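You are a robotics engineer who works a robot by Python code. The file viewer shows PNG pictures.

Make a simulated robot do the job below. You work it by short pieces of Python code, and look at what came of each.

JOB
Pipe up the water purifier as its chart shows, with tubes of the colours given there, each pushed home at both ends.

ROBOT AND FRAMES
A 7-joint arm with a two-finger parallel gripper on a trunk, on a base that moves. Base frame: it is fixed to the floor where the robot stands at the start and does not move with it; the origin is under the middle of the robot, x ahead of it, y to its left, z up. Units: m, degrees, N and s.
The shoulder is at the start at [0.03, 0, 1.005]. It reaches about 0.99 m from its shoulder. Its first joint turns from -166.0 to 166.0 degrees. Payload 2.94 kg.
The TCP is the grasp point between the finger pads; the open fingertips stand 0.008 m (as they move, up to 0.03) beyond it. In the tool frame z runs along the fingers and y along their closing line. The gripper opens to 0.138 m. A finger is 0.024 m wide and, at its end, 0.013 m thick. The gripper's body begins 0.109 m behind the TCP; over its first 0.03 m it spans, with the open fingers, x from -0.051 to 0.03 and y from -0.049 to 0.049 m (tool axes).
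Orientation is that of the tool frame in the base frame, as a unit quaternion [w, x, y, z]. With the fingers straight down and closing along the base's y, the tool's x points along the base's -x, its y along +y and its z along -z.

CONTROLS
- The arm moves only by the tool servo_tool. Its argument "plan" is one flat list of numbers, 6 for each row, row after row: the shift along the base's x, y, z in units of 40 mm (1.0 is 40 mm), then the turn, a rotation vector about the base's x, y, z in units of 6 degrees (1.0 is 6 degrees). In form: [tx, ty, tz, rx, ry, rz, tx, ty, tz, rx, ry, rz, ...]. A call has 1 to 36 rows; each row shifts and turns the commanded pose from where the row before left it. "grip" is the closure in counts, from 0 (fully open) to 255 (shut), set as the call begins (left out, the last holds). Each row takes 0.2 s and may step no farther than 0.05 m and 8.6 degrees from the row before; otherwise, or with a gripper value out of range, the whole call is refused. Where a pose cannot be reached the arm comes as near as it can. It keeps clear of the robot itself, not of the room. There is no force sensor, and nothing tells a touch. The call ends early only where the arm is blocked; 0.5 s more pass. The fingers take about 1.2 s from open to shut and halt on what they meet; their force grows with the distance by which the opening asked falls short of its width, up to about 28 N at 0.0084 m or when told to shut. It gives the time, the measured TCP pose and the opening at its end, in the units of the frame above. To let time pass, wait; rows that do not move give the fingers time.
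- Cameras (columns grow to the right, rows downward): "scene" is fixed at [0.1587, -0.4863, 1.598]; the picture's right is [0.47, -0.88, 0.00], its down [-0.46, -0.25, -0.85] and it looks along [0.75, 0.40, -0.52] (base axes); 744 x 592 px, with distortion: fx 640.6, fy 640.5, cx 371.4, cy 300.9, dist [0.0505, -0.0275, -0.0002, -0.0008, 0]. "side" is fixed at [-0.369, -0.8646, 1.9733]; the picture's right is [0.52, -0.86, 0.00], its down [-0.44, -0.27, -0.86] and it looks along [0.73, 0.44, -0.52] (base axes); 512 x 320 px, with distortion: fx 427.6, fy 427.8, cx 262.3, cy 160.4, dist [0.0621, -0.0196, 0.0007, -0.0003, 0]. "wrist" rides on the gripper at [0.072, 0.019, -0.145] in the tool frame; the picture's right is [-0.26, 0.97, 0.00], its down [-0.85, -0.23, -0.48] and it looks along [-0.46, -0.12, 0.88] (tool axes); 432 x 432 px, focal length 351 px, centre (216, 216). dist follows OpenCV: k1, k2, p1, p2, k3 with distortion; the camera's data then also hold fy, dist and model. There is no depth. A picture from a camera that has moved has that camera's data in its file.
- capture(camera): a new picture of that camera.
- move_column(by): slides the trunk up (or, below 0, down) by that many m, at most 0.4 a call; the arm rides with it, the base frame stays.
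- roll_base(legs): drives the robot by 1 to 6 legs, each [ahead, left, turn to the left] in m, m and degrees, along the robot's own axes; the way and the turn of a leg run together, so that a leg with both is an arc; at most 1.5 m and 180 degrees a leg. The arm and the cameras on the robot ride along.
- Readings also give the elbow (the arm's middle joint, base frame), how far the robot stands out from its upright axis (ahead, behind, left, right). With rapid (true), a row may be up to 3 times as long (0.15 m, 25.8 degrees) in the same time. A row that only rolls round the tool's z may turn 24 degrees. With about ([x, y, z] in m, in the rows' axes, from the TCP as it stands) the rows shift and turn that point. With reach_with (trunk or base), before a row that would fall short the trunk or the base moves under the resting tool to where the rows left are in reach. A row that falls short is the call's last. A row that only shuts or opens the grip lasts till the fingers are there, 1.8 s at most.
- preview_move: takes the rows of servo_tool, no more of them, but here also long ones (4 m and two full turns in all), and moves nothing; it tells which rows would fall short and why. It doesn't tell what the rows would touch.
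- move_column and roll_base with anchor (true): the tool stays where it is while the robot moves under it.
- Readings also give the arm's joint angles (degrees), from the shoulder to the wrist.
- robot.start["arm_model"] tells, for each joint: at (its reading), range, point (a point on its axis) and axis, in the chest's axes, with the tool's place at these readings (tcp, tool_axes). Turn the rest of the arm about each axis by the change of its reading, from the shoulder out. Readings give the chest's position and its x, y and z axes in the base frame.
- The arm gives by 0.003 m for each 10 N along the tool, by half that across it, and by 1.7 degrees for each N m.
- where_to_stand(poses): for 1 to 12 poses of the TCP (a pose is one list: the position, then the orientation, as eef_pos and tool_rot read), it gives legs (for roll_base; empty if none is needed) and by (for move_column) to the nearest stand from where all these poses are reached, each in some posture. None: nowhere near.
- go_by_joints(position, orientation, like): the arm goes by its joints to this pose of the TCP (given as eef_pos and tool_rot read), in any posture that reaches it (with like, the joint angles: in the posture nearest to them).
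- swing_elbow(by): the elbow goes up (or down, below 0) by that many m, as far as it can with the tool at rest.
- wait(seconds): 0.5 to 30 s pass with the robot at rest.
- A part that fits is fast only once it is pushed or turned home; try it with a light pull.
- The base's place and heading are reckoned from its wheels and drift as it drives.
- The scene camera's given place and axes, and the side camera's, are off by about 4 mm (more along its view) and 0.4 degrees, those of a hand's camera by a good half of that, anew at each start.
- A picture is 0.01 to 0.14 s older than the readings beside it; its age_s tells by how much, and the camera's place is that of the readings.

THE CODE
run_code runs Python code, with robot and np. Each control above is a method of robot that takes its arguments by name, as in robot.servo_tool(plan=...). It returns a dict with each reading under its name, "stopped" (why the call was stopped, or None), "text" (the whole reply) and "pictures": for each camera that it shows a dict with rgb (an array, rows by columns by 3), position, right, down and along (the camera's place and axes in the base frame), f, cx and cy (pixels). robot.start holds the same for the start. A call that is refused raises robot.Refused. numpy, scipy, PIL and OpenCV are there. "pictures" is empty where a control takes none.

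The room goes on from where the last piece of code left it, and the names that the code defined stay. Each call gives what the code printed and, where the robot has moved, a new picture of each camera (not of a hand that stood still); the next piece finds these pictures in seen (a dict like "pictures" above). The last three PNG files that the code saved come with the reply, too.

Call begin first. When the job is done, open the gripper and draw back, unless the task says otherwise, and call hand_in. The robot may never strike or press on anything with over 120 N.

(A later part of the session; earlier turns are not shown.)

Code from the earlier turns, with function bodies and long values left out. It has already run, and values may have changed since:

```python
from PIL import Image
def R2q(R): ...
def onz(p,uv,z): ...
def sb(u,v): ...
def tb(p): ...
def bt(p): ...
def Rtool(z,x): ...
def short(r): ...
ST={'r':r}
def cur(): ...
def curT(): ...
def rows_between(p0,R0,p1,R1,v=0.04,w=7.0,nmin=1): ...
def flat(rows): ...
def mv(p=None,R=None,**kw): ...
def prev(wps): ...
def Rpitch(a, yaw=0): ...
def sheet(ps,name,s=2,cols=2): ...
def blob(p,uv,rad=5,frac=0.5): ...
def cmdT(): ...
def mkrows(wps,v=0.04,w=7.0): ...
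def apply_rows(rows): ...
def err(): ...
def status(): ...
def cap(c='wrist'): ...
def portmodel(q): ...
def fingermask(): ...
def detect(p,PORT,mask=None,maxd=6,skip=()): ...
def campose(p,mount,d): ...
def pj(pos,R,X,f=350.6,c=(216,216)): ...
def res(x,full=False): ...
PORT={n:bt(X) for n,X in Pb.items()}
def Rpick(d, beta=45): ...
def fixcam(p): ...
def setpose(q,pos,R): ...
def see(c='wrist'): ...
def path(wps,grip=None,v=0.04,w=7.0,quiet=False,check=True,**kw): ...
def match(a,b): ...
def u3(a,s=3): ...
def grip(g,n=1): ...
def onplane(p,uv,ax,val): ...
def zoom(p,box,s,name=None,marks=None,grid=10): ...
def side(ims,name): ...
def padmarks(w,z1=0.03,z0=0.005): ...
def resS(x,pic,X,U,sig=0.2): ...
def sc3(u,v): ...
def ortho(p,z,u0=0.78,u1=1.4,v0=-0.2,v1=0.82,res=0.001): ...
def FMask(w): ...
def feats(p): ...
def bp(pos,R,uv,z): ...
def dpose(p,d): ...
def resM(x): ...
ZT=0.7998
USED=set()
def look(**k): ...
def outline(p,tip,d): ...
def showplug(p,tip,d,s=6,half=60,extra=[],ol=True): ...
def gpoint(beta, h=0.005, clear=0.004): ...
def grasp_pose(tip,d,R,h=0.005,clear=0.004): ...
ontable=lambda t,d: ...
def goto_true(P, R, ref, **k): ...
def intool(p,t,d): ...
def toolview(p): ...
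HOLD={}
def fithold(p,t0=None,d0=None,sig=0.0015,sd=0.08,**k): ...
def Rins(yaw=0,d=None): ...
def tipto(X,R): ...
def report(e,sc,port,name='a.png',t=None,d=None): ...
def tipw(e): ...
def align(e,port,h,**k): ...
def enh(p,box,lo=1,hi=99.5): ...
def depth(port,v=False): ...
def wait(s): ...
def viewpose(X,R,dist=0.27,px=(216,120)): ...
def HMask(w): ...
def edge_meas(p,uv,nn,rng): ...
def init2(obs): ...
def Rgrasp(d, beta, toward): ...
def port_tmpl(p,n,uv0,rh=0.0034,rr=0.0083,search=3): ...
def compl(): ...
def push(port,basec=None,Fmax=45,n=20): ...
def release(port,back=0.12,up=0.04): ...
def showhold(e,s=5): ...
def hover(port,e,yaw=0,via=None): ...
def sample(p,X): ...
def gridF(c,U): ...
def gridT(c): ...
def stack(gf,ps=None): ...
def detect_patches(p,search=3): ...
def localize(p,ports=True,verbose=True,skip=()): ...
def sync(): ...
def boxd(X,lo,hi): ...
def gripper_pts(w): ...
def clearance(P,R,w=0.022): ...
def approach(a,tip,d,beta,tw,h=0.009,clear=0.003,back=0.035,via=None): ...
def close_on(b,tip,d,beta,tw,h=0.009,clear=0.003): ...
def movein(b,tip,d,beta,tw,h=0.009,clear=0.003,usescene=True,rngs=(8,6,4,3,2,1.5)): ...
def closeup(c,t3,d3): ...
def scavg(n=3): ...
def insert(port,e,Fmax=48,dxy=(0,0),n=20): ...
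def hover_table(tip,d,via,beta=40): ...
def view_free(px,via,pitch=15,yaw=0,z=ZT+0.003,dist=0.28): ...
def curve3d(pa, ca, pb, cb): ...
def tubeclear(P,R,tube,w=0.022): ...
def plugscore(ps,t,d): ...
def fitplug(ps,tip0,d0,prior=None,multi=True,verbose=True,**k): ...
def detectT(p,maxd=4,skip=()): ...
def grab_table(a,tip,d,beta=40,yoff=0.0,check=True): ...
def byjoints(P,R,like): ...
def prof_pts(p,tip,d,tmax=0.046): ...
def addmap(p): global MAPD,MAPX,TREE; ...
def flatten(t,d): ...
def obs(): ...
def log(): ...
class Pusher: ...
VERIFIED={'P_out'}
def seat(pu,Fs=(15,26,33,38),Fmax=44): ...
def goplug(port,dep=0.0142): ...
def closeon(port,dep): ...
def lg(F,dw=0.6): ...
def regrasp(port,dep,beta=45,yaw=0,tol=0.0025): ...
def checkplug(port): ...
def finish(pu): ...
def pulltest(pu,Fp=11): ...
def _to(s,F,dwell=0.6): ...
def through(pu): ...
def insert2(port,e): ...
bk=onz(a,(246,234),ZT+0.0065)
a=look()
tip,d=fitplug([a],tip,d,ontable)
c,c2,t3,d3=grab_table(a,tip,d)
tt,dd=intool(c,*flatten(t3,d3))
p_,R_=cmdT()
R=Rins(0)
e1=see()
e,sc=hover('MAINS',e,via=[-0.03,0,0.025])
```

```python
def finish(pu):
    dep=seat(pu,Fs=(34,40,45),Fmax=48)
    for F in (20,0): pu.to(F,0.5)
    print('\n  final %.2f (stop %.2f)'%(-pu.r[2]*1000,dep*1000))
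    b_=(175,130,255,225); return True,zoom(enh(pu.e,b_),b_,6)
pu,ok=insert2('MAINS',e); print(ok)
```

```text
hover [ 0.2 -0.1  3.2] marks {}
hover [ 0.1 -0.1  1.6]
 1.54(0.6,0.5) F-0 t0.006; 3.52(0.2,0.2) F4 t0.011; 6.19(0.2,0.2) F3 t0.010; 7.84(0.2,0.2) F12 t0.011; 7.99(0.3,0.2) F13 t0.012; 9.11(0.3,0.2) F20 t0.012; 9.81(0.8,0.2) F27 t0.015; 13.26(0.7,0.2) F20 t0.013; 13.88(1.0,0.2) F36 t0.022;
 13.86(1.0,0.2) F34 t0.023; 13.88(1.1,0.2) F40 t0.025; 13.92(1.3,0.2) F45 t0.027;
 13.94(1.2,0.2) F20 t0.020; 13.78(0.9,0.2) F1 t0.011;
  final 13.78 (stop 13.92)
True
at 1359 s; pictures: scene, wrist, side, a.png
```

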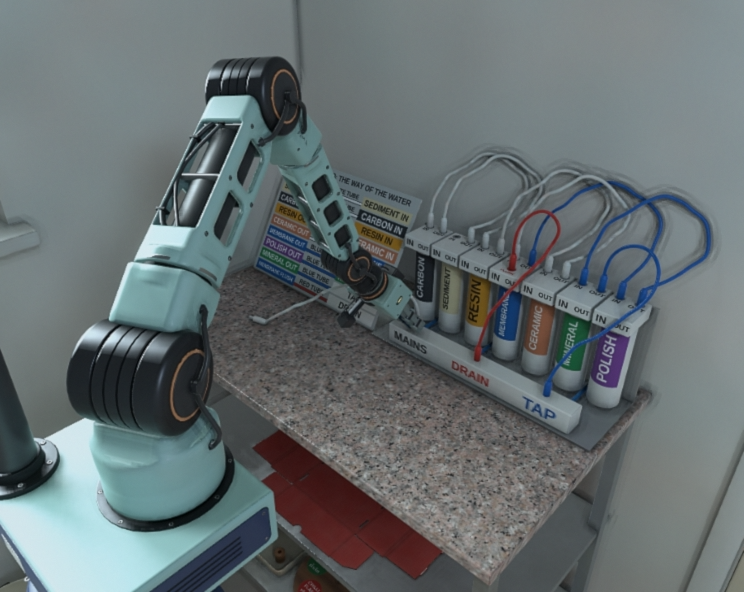

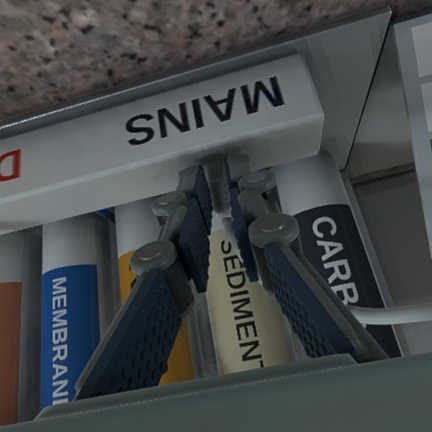

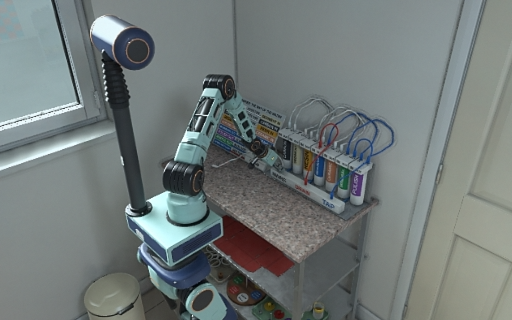

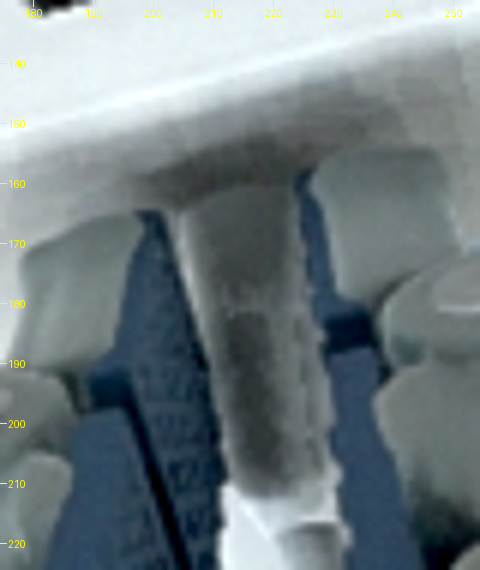

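```python
release('MAINS',back=0.07,up=0.02); sync()
mv(cmdT()[0]+[-0.04,-0.03,0.04],None,v=0.015); mv(cmdT()[0]+[-0.01,0,0.13],Rpitch(25,0),v=0.025)
byjoints([0.98,0.2,1.12],Rpitch(12,0),[-15,12,0,110,0,45,15])
a,sc=view_free((252.5,318.5),[([0.95,0.38,1.1],Rpitch(0,-60))],pitch=-15,yaw=-85,z=ZT+0.0065,dist=0.27)
```

```text
grip 216 w 0.0213 
t 1360.9 cmd [1.0513 0.2569 0.9038] z [ 0.64  0.   -0.77] err [-1.2  0.6  0. ] [ 0.3 -0.1  0.1] w 0.0217 J [-29  42  -8 120  30 -22  -7] trunk 1.187 
t 1362.3 cmd [1.01   0.2275 0.9438] z [ 0.64  0.01 -0.77] err [ 0.4 -1.3 -0.1] [-0.1  0.1 -0.2] w 0.0217 J [-28  32  -8 131  28 -22  -7] trunk 1.187 
t 1363.9 cmd [1.     0.2275 1.0738] z [ 0.42 -0.   -0.91] err [ 0.8 -0.1  1. ] [-0.  -0.2 -0. ] w 0.0217 J [-69  24 -60 118  30  28  -8] trunk 1.186 
t 1366.5 cmd [0.9808 0.2009 1.1211] z [ 0.21 -0.   -0.98] err [0. 0. 0.] [0. 0. 0.] w 0.0217 J [-16  13  -3 107  -3  49  15] trunk 1.186 
[0.9749 0.5883 0.8063]
t 1370.4 cmd [0.9868 0.5344 0.9268] z [-0.02  0.26 -0.97] err [-2.2 -0.7 -1.2] [-0.2 -0.  -0.2] w 0.0217 J [-38  54  -2  73  19  47 109] trunk 1.187 
loc: granite 507 504 marks 0 maxres 0 corr [ 1.5 -1.7  0.4] [ 0.15 -0.05  0.04] tool-cmd [ 1.7 -1.2  1.2] [0.15 0.01 0.08]
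at 1370 s; pictures: scene, wrist, side, a.png
```

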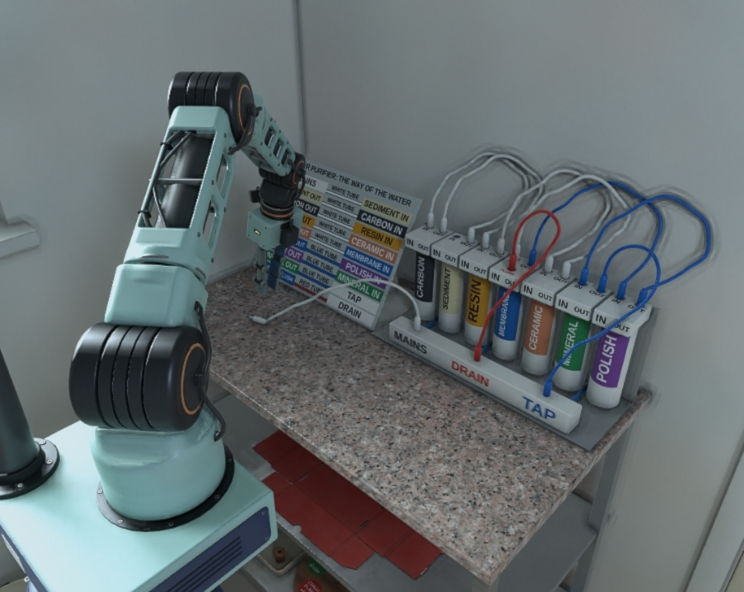

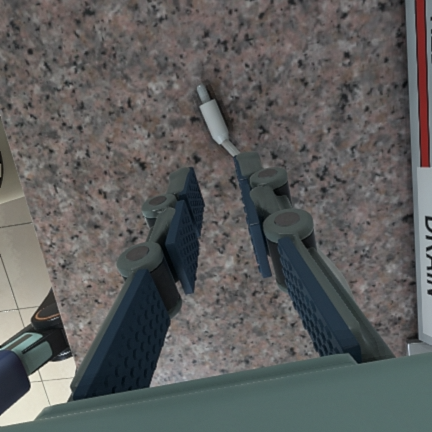

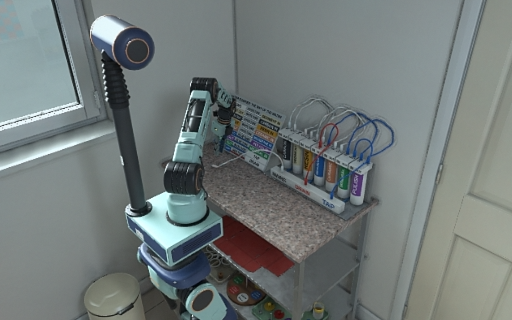

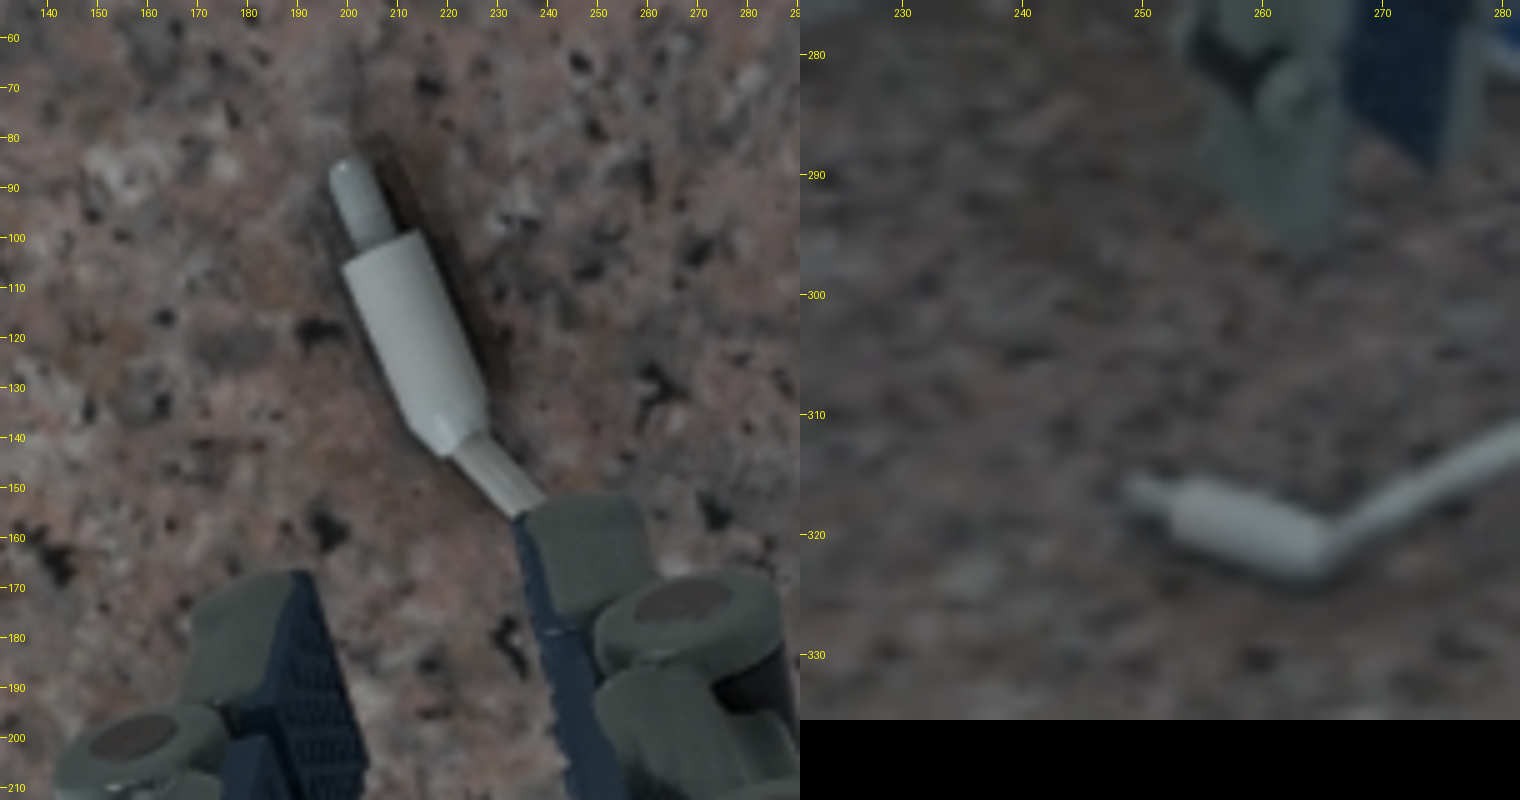

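```python
tip,d=init2([(a,(199,84.5),(223,141)),(sc,(248.5,316),(265.5,321.5))])
tip,d=fitplug([a],tip,d,ontable); tip,d=flatten(tip,d)
R=Rgrasp(d,52,[0,0,-1]); P,g,dt=grasp_pose(tip,d,R,h=0.0058,clear=0.0035); P=P-R@[0,-0.0006,0]; print(clearance(P,R))
assert min(v[1] for k_,v in clearance(P,R).items() if k_!='finger')>15
goto_true(P+[0,0,0.03]+0.008*d,R,a,v=0.02,w=5); b=look()
tip2,d2=fitplug([b],tip,d,ontable); print('moved',(tip2-tip)*1000)
side([showplug(a,tip,d,5,55),showplug(b,tip2,d2,5,55)],'b.png')
assert np.linalg.norm(tip2-tip)<0.002
c,c2,t3,d3=grab_table(b,tip2,d2,beta=52)
tt,dd=intool(c,*flatten(t3,d3)); HOLD['t']=np.array([(tt[0]+HOLD['t'][0])/2,-0.0006,(tt[2]+HOLD['t'][2])/2]); dd[1]=0; HOLD['d']=dd/np.linalg.norm(dd); print(HOLD['t'],HOLD['d'])
```

```text
init [0.975  0.6023 0.8066] [-0.24  0.97 -0.01] [array([-0.4, -0.2]), array([0.1, 0. ])]
plug tip [0.9754 0.602  0.8063] d [-0.241  0.971 -0.002] score 52/60
{'finger': ('table', 0.7), 'knuckle': ('table', 21.5), 'body': ('table', 85.4), 'cam': ('chart', 160.4)}
t 1371.8 cmd [0.9831 0.5673 0.8596] z [-0.15  0.6  -0.79] err [ 0.5 -0.4  0.6] [ 0.2  0.1 -0.2] w 0.0217 J [-19  67  20  72  31  38  78] trunk 1.187 
loc: granite 666 658 marks 0 maxres 0 corr [ 1.2 -1.7  0.4] [ 0.18 -0.02  0.03] tool-cmd [ 2.  -1.8  1.4] [ 0.36  0.09 -0.12]
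plug tip [0.9754 0.6018 0.8063] d [-0.241  0.971 -0.003] score 38/60
moved [ 0.0741 -0.1243 -0.0053]
plug tip [0.9755 0.6019 0.8063] d [-0.24   0.971 -0.004] score 44/60
loc: granite 472 466 marks 0 maxres 0 corr [ 0.9 -2.   0.6] [ 0.15 -0.01  0.04] tool-cmd [ 1.7 -2.1  2. ] [ 0.28 -0.3  -0.22]
plug tip [0.9754 0.6019 0.8063] d [-0.243  0.97  -0.003] score 48/60
(array([ 0.0203, -0.0004,  0.0472]), array([ 0.786 , -0.0099,  0.6182])) corner mm 1.0
grip 255 w 0.0123 
plug tip [0.9744 0.6014 0.8063] d [-0.256  0.967 -0.002] score 29/60
[ 0.0208 -0.0013  0.0468] [ 0.7861 -0.0237  0.6176]
[ 0.0205 -0.0006  0.047 ] [0.7878 0.     0.616 ]
at 1375 s; pictures: scene, wrist, side, b.png, a.png
```

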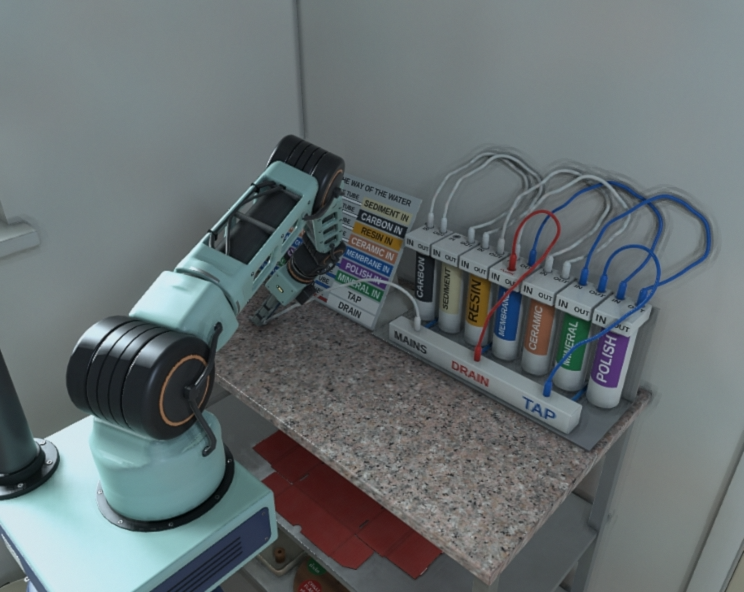

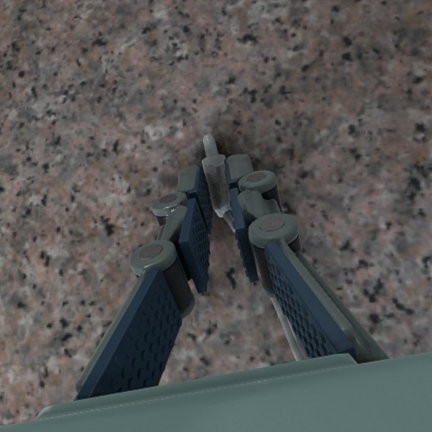

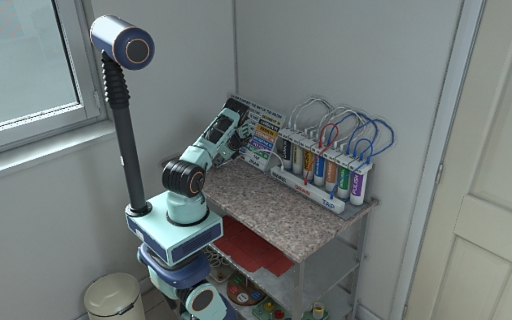

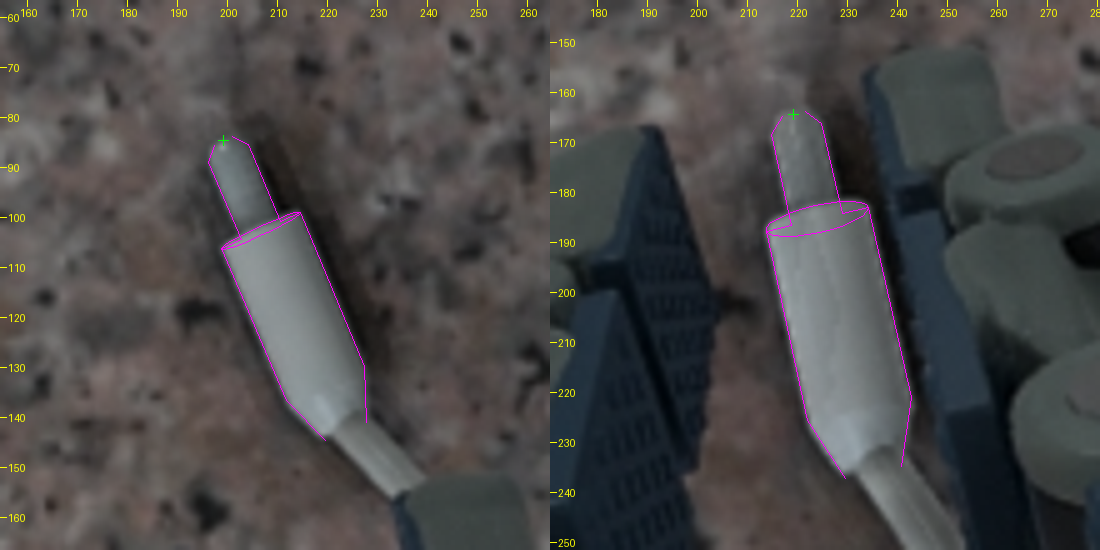

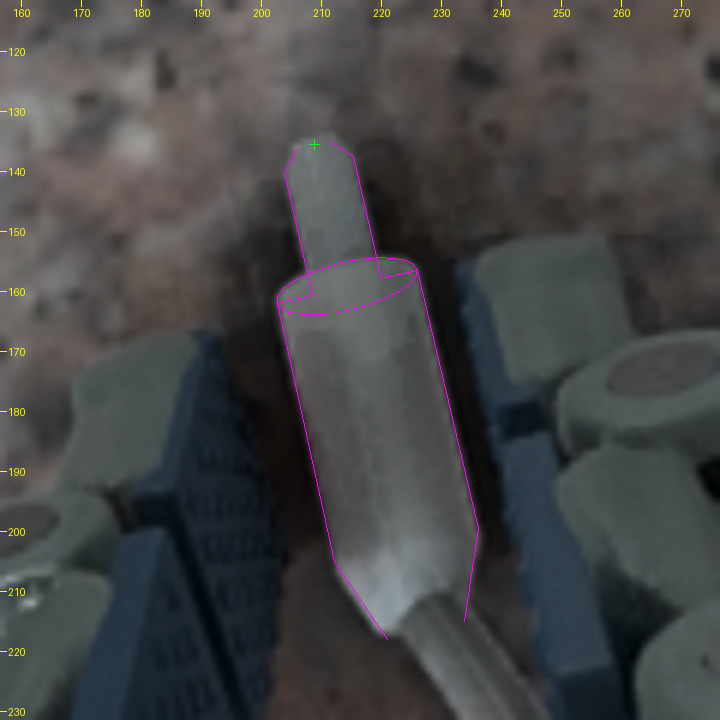

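```python
sync(); p_,R_=cmdT(); R=Rins(0)
path([(p_+[0,0,0.025],None,0.008)]); e1=see()
path([(tipto([0.98,0.58,0.92],R_),None,0.015),(tipto([1.06,0.42,1.03],R),R,0.015)],w=4)
ST['r']=robot.swing_elbow(by=0.15); sync(); status()
path([(tipto([1.10,0.34,1.04],R),R,0.012),(tipto([1.15,0.28,1.04],R),R,0.012)]); e=look(); sc=see('scene')
side([showhold(c2),showhold(e1),showhold(e)],'c.png')
```

```text
t 1375.8 cmd [0.9855 0.5598 0.8548] z [-0.14  0.6  -0.79] err [-0.5  0.4  0.2] [0. 0. 0.] w 0.0123 J [-18  67  20  73  31  38  77] trunk 1.187 
t 1383.5 cmd [1.0356 0.4206 1.0751] z [ 0.79  0.   -0.62] err [-1.   1.  -1.1] [-0.3 -0.4 -0.1] w 0.0123 J [-87  41 -53 111 -58   9 107] trunk 1.187 
t 1384.9 cmd [1.0359 0.4216 1.0742] z [ 0.79 -0.   -0.61] err [0. 0. 0.] [0. 0. 0.] w 0.0123 J [-61  30 -19 111 -88  27 125] trunk 1.187 
t 1388.3 cmd [1.1256 0.2806 1.0851] z [ 0.79  0.   -0.62] err [-0.5  0.4  0.5] [ 0.2 -0.1 -0.3] w 0.0123 J [ -41   28  -20  112 -118   13  141] trunk 1.187 
loc: granite 0 0 marks 8 maxres 0.2 corr [ 0.2 -0.2  1. ] [-0.01  0.   -0.04] tool-cmd [-0.9  0.5  1.2] [ 0.13  0.02 -0.29]
at 1388 s; pictures: scene, wrist, side, c.png
```

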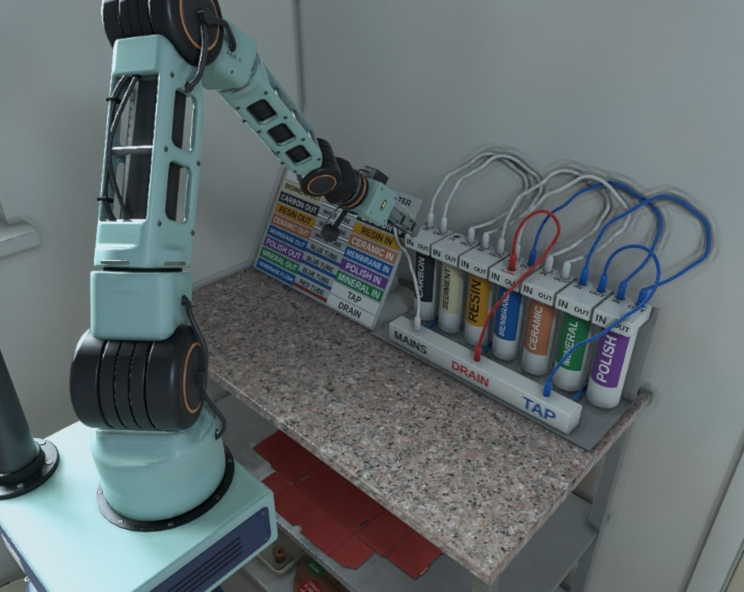

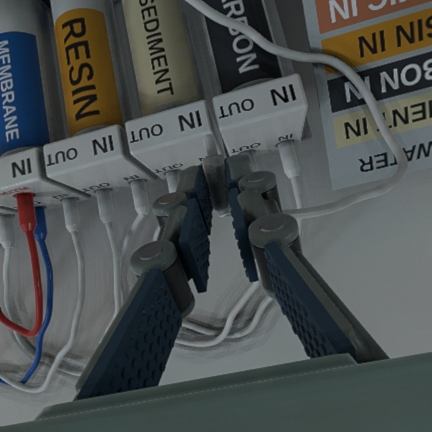

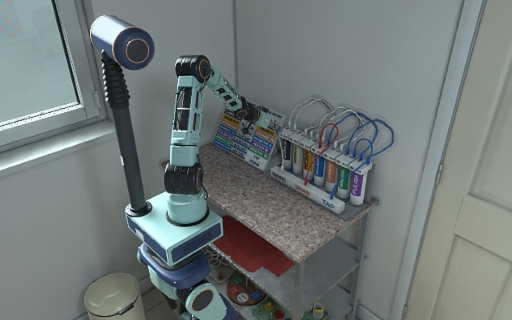

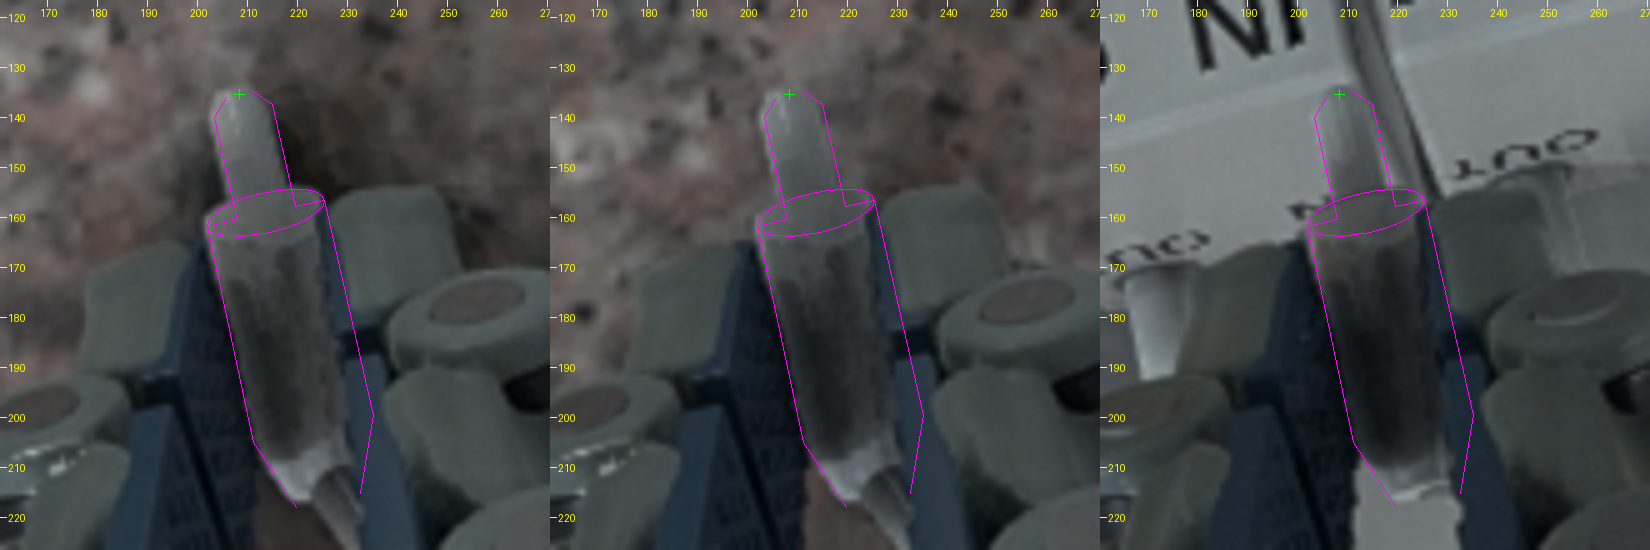

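```python
HOLD['t'][1]=-0.0010
path([(tipto([1.20,0.258,1.04],R),R,0.01)]); e=look(); sc1=see('scene'); e1=e
e,sc=hover('S_in',e,via=[-0.035,-0.002,0.018])
side([zoom(sc1,(340,130,600,390),2,grid=20),zoom(sc,(340,130,600,390),2,grid=20),zoom(e1,(0,0,432,432),1,grid=50)],'b.png')
```

```text
t 1390.1 cmd [1.1756 0.259  1.0851] z [ 0.79  0.   -0.62] err [-0.6  1.  -0.5] [ 0.1 -0.1 -0.2] w 0.0123 J [ -36   33  -21  104 -120    8  140] trunk 1.187 
loc: granite 0 0 marks 13 maxres 0.7 corr [-0.  -0.1  1.7] [-0.05  0.19 -0.01] tool-cmd [-1.1  0.2  1. ] [ 0.11  0.13 -0.29]
t 1393.9 cmd [1.2464 0.264  1.071 ] z [ 0.79  0.   -0.62] err [-0.3  0.7  0.3] [ 0.1 -0.1 -0.2] w 0.0123 J [ -41   46  -35   88 -111   -4  140] trunk 1.187 
loc: granite 0 0 marks 7 maxres 0.3 corr [-1.1 -0.5  0.3] [-0.02  0.02 -0.03] tool-cmd [-1.4  0.4  1.1] [ 0.1  -0.05 -0.29]
tip-port mm [-0.2  0.1 12.1] d [ 0.001  0.002 -1.   ]
at 1394 s; pictures: scene, wrist, side, a.png, b.png
```

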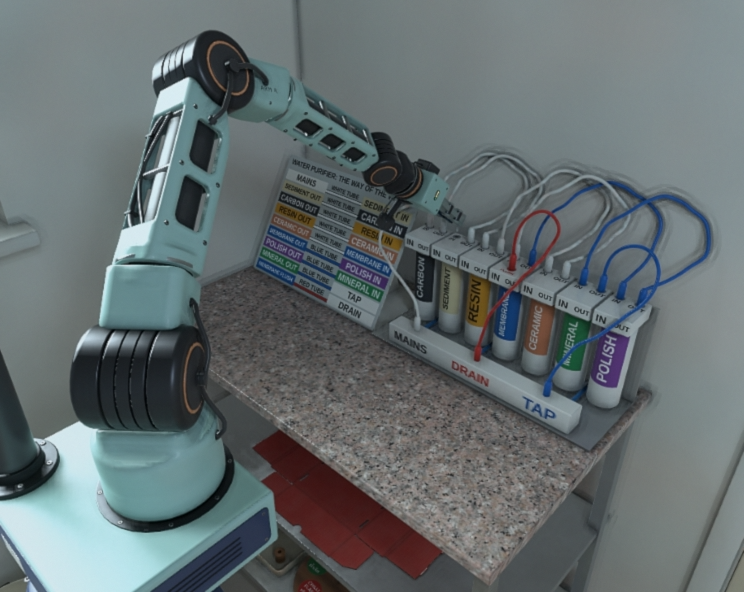

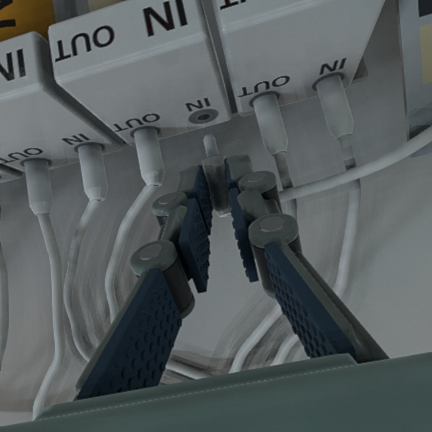

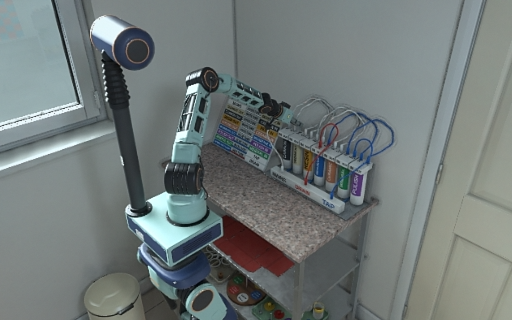

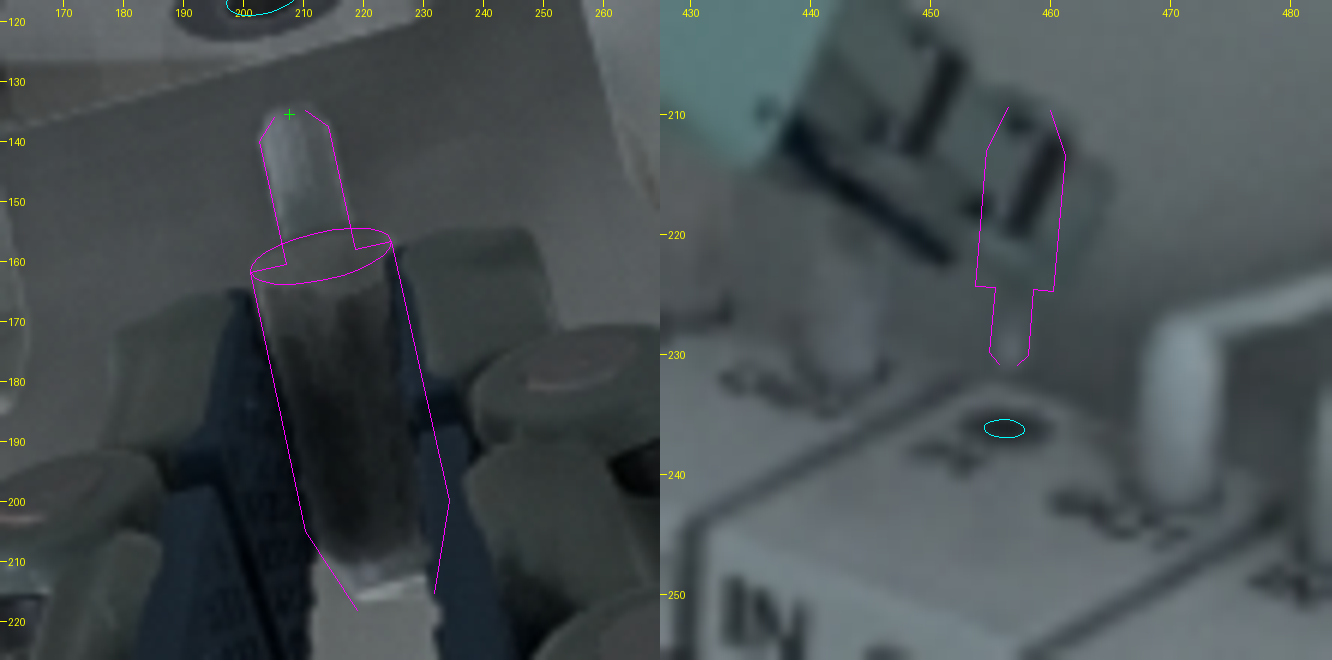

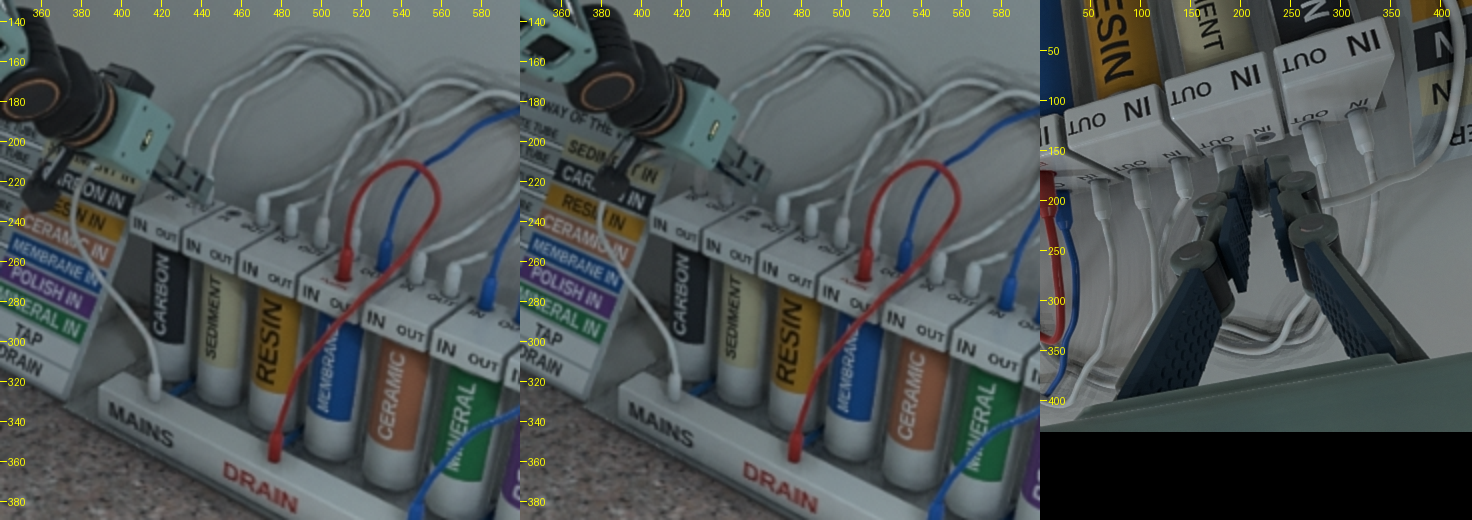

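```python
pu,ok=insert2('S_in',e); print(ok)
```

```text
hover [0.6 0.2 3.5] marks {'tI0': 0.1, 'tO0': 0.1, 'tI1': 0.0, 'tO1': 0.0, 'fI1': 0.1, 'fO1': 0.1, 'tI2': 0.1}
hover [-0.9  0.1  1.2]
hover [0.2 0.4 1. ]
 1.73(0.1,-0.7) F-1 t-0.004; 3.00(0.4,-0.3) F6 t-0.002; 4.09(0.4,-0.3) F9 t-0.001; 6.57(0.3,-0.3) F7 t-0.003; 7.78(0.3,-0.3) F15 t-0.002; 7.80(0.3,-0.3) F14 t-0.002; 8.34(0.3,-0.3) F22 t-0.000; 9.04(0.4,-0.4) F27 t0.003; 9.60(0.4,-0.3) F31 t0.004; 9.76(0.4,-0.4) F37 t0.005; 9.78(0.4,-0.4) F38 t0.005; 10.09(0.5,-0.4) F41 t0.006; 13.97(0.5,-0.4) F29 t0.003;
 14.00(0.5,-0.4) F34 t0.006; 14.01(0.6,-0.4) F40 t0.008; 14.02(0.6,-0.4) F45 t0.008;
 14.00(0.5,-0.4) F20 t0.003; 13.97(0.5,-0.4) F0 t-0.001;
  final 13.97 (stop 14.02)
True
at 1419 s; pictures: scene, wrist, side, a.png
```

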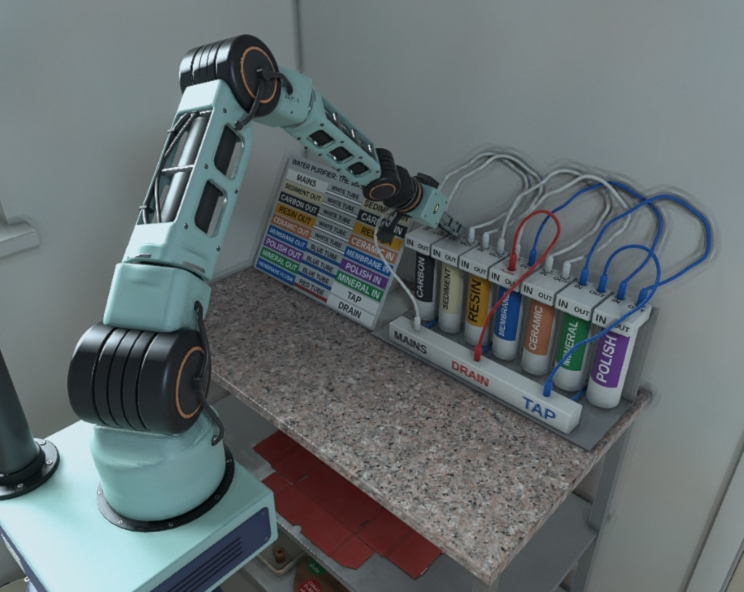

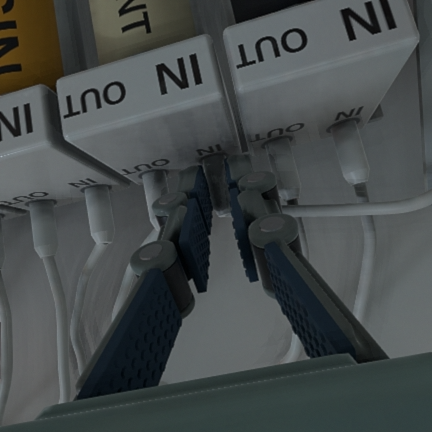

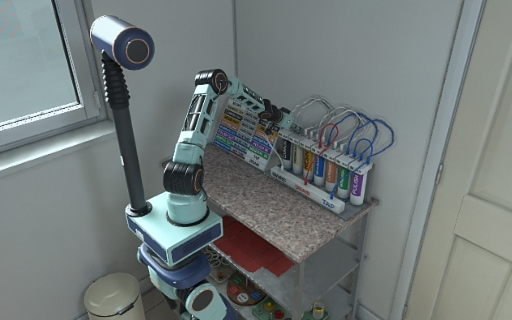

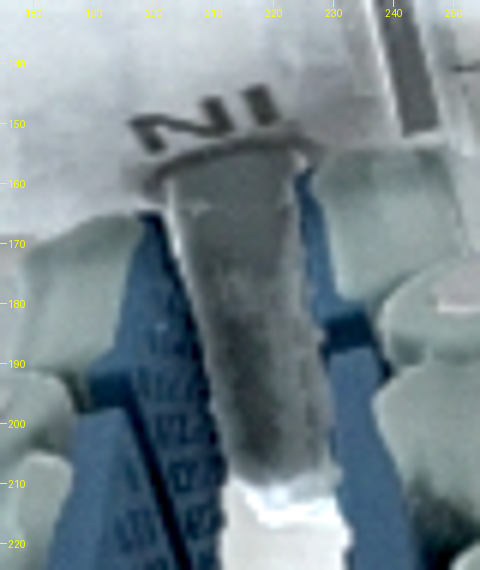

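```python
grip(216); USED.add('S_in'); p_,R_=cmdT()
path([(p_+[-0.02,0,0.002],None,0.005),(p_+[-0.05,-0.003,0.008],None,0.008)]); e1=see()
path([(p_+[-0.13,-0.015,0.03],None,0.015)]); sync(); e2=see()
sc=see('scene')
side([zoom(e1,(0,0,432,432),1,grid=50),zoom(e2,(0,0,432,432),1,grid=50),zoom(sc,(340,130,600,390),2,grid=20)],'b.png')
```

```text
grip 216 w 0.0213 
t 1421.8 cmd [1.1966 0.2603 1.0529] z [ 0.79  0.   -0.62] err [-1.3  0.9  0.4] [-0.2 -0.2 -0.4] w 0.0213 J [ -28   37  -12  100 -124   12  141] trunk 1.186 
t 1423.5 cmd [1.1166 0.2483 1.0749] z [ 0.79  0.   -0.62] err [-0.7  1.9  0.4] [-0.2 -0.2 -0.4] w 0.0213 J [ -27   26   -7  117 -129   18  146] trunk 1.187
at 1423 s; pictures: scene, wrist, side, b.png
```

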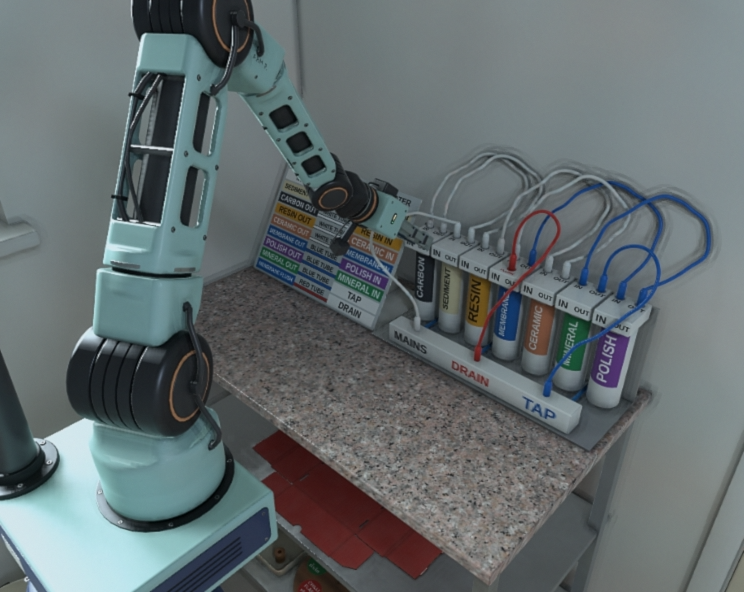

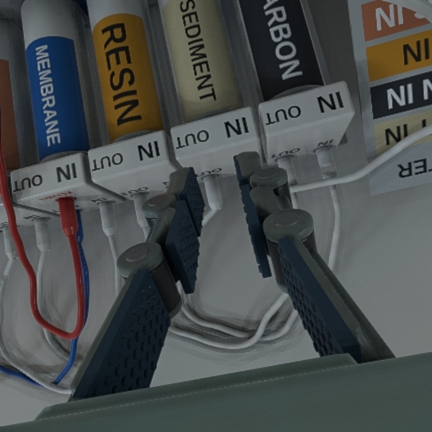

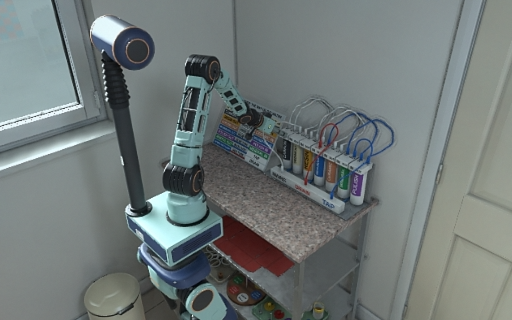

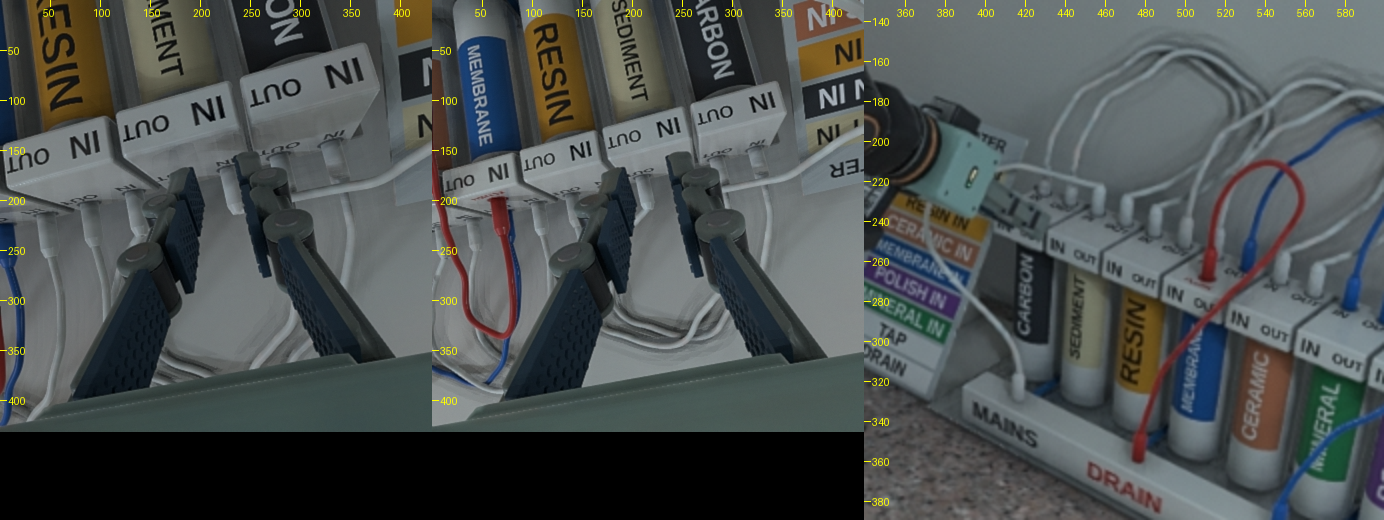

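```python
mv([1.0,0.22,1.12],Rpitch(35,0),v=0.025)
byjoints([0.98,0.2,1.12],Rpitch(25,0),[-15,12,0,115,0,30,15])
R=Rpitch(45,10); Pv=viewpose(np.array([1.205,0.55,0.94]),R,0.5,(216,110)); print(Pv,clearance(Pv,R))
mv(Pv,R,v=0.025); sync(); m=see()
im=Image.fromarray(m['rgb']).resize((1296,1296),Image.BICUBIC).rotate(180-15); im.save('a.png')
mv([0.93,0.0,1.15],Rpitch(20,0),v=0.03); sync(); sc=see('scene')
side([zoom(sc,(245,145,435,340),6,grid=50)],'b.png')
```

```text
t 1425.3 cmd [1.   0.22 1.12] z [ 0.57  0.   -0.82] err [ 0.1 -0.8  0.9] [-0.1  0.3  0.5] w 0.0213 J [-18   6   1 124 -33  20  46] trunk 1.187 
t 1426.4 cmd [0.9801 0.2011 1.12  ] z [ 0.42 -0.   -0.91] err [0. 0. 0.] [0. 0. 0.] w 0.0213 J [-19   6  -4 119 -12  31  25] trunk 1.187 
[0.9454 0.5127 1.1637] {'finger': ('chart', 303.9), 'knuckle': ('heads', 321.6), 'body': ('heads', 407.9), 'cam': ('table', 390.4)}
t 1429.5 cmd [0.9454 0.5127 1.1637] z [ 0.7   0.12 -0.71] err [ 0.4 -0.4  0.8] [0.4 0.1 0.1] w 0.0217 J [-57  18  -1 105 -57  37  87] trunk 1.186 
t 1433.5 cmd [ 0.93 -0.    1.15] z [ 0.34  0.   -0.94] err [-0.8  0.1  1.6] [0.  0.1 0.5] w 0.0212 J [-23  -2 -39 120   7  42 -21] trunk 1.186
at 1433 s; pictures: scene, wrist, side, a.png, b.png
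```

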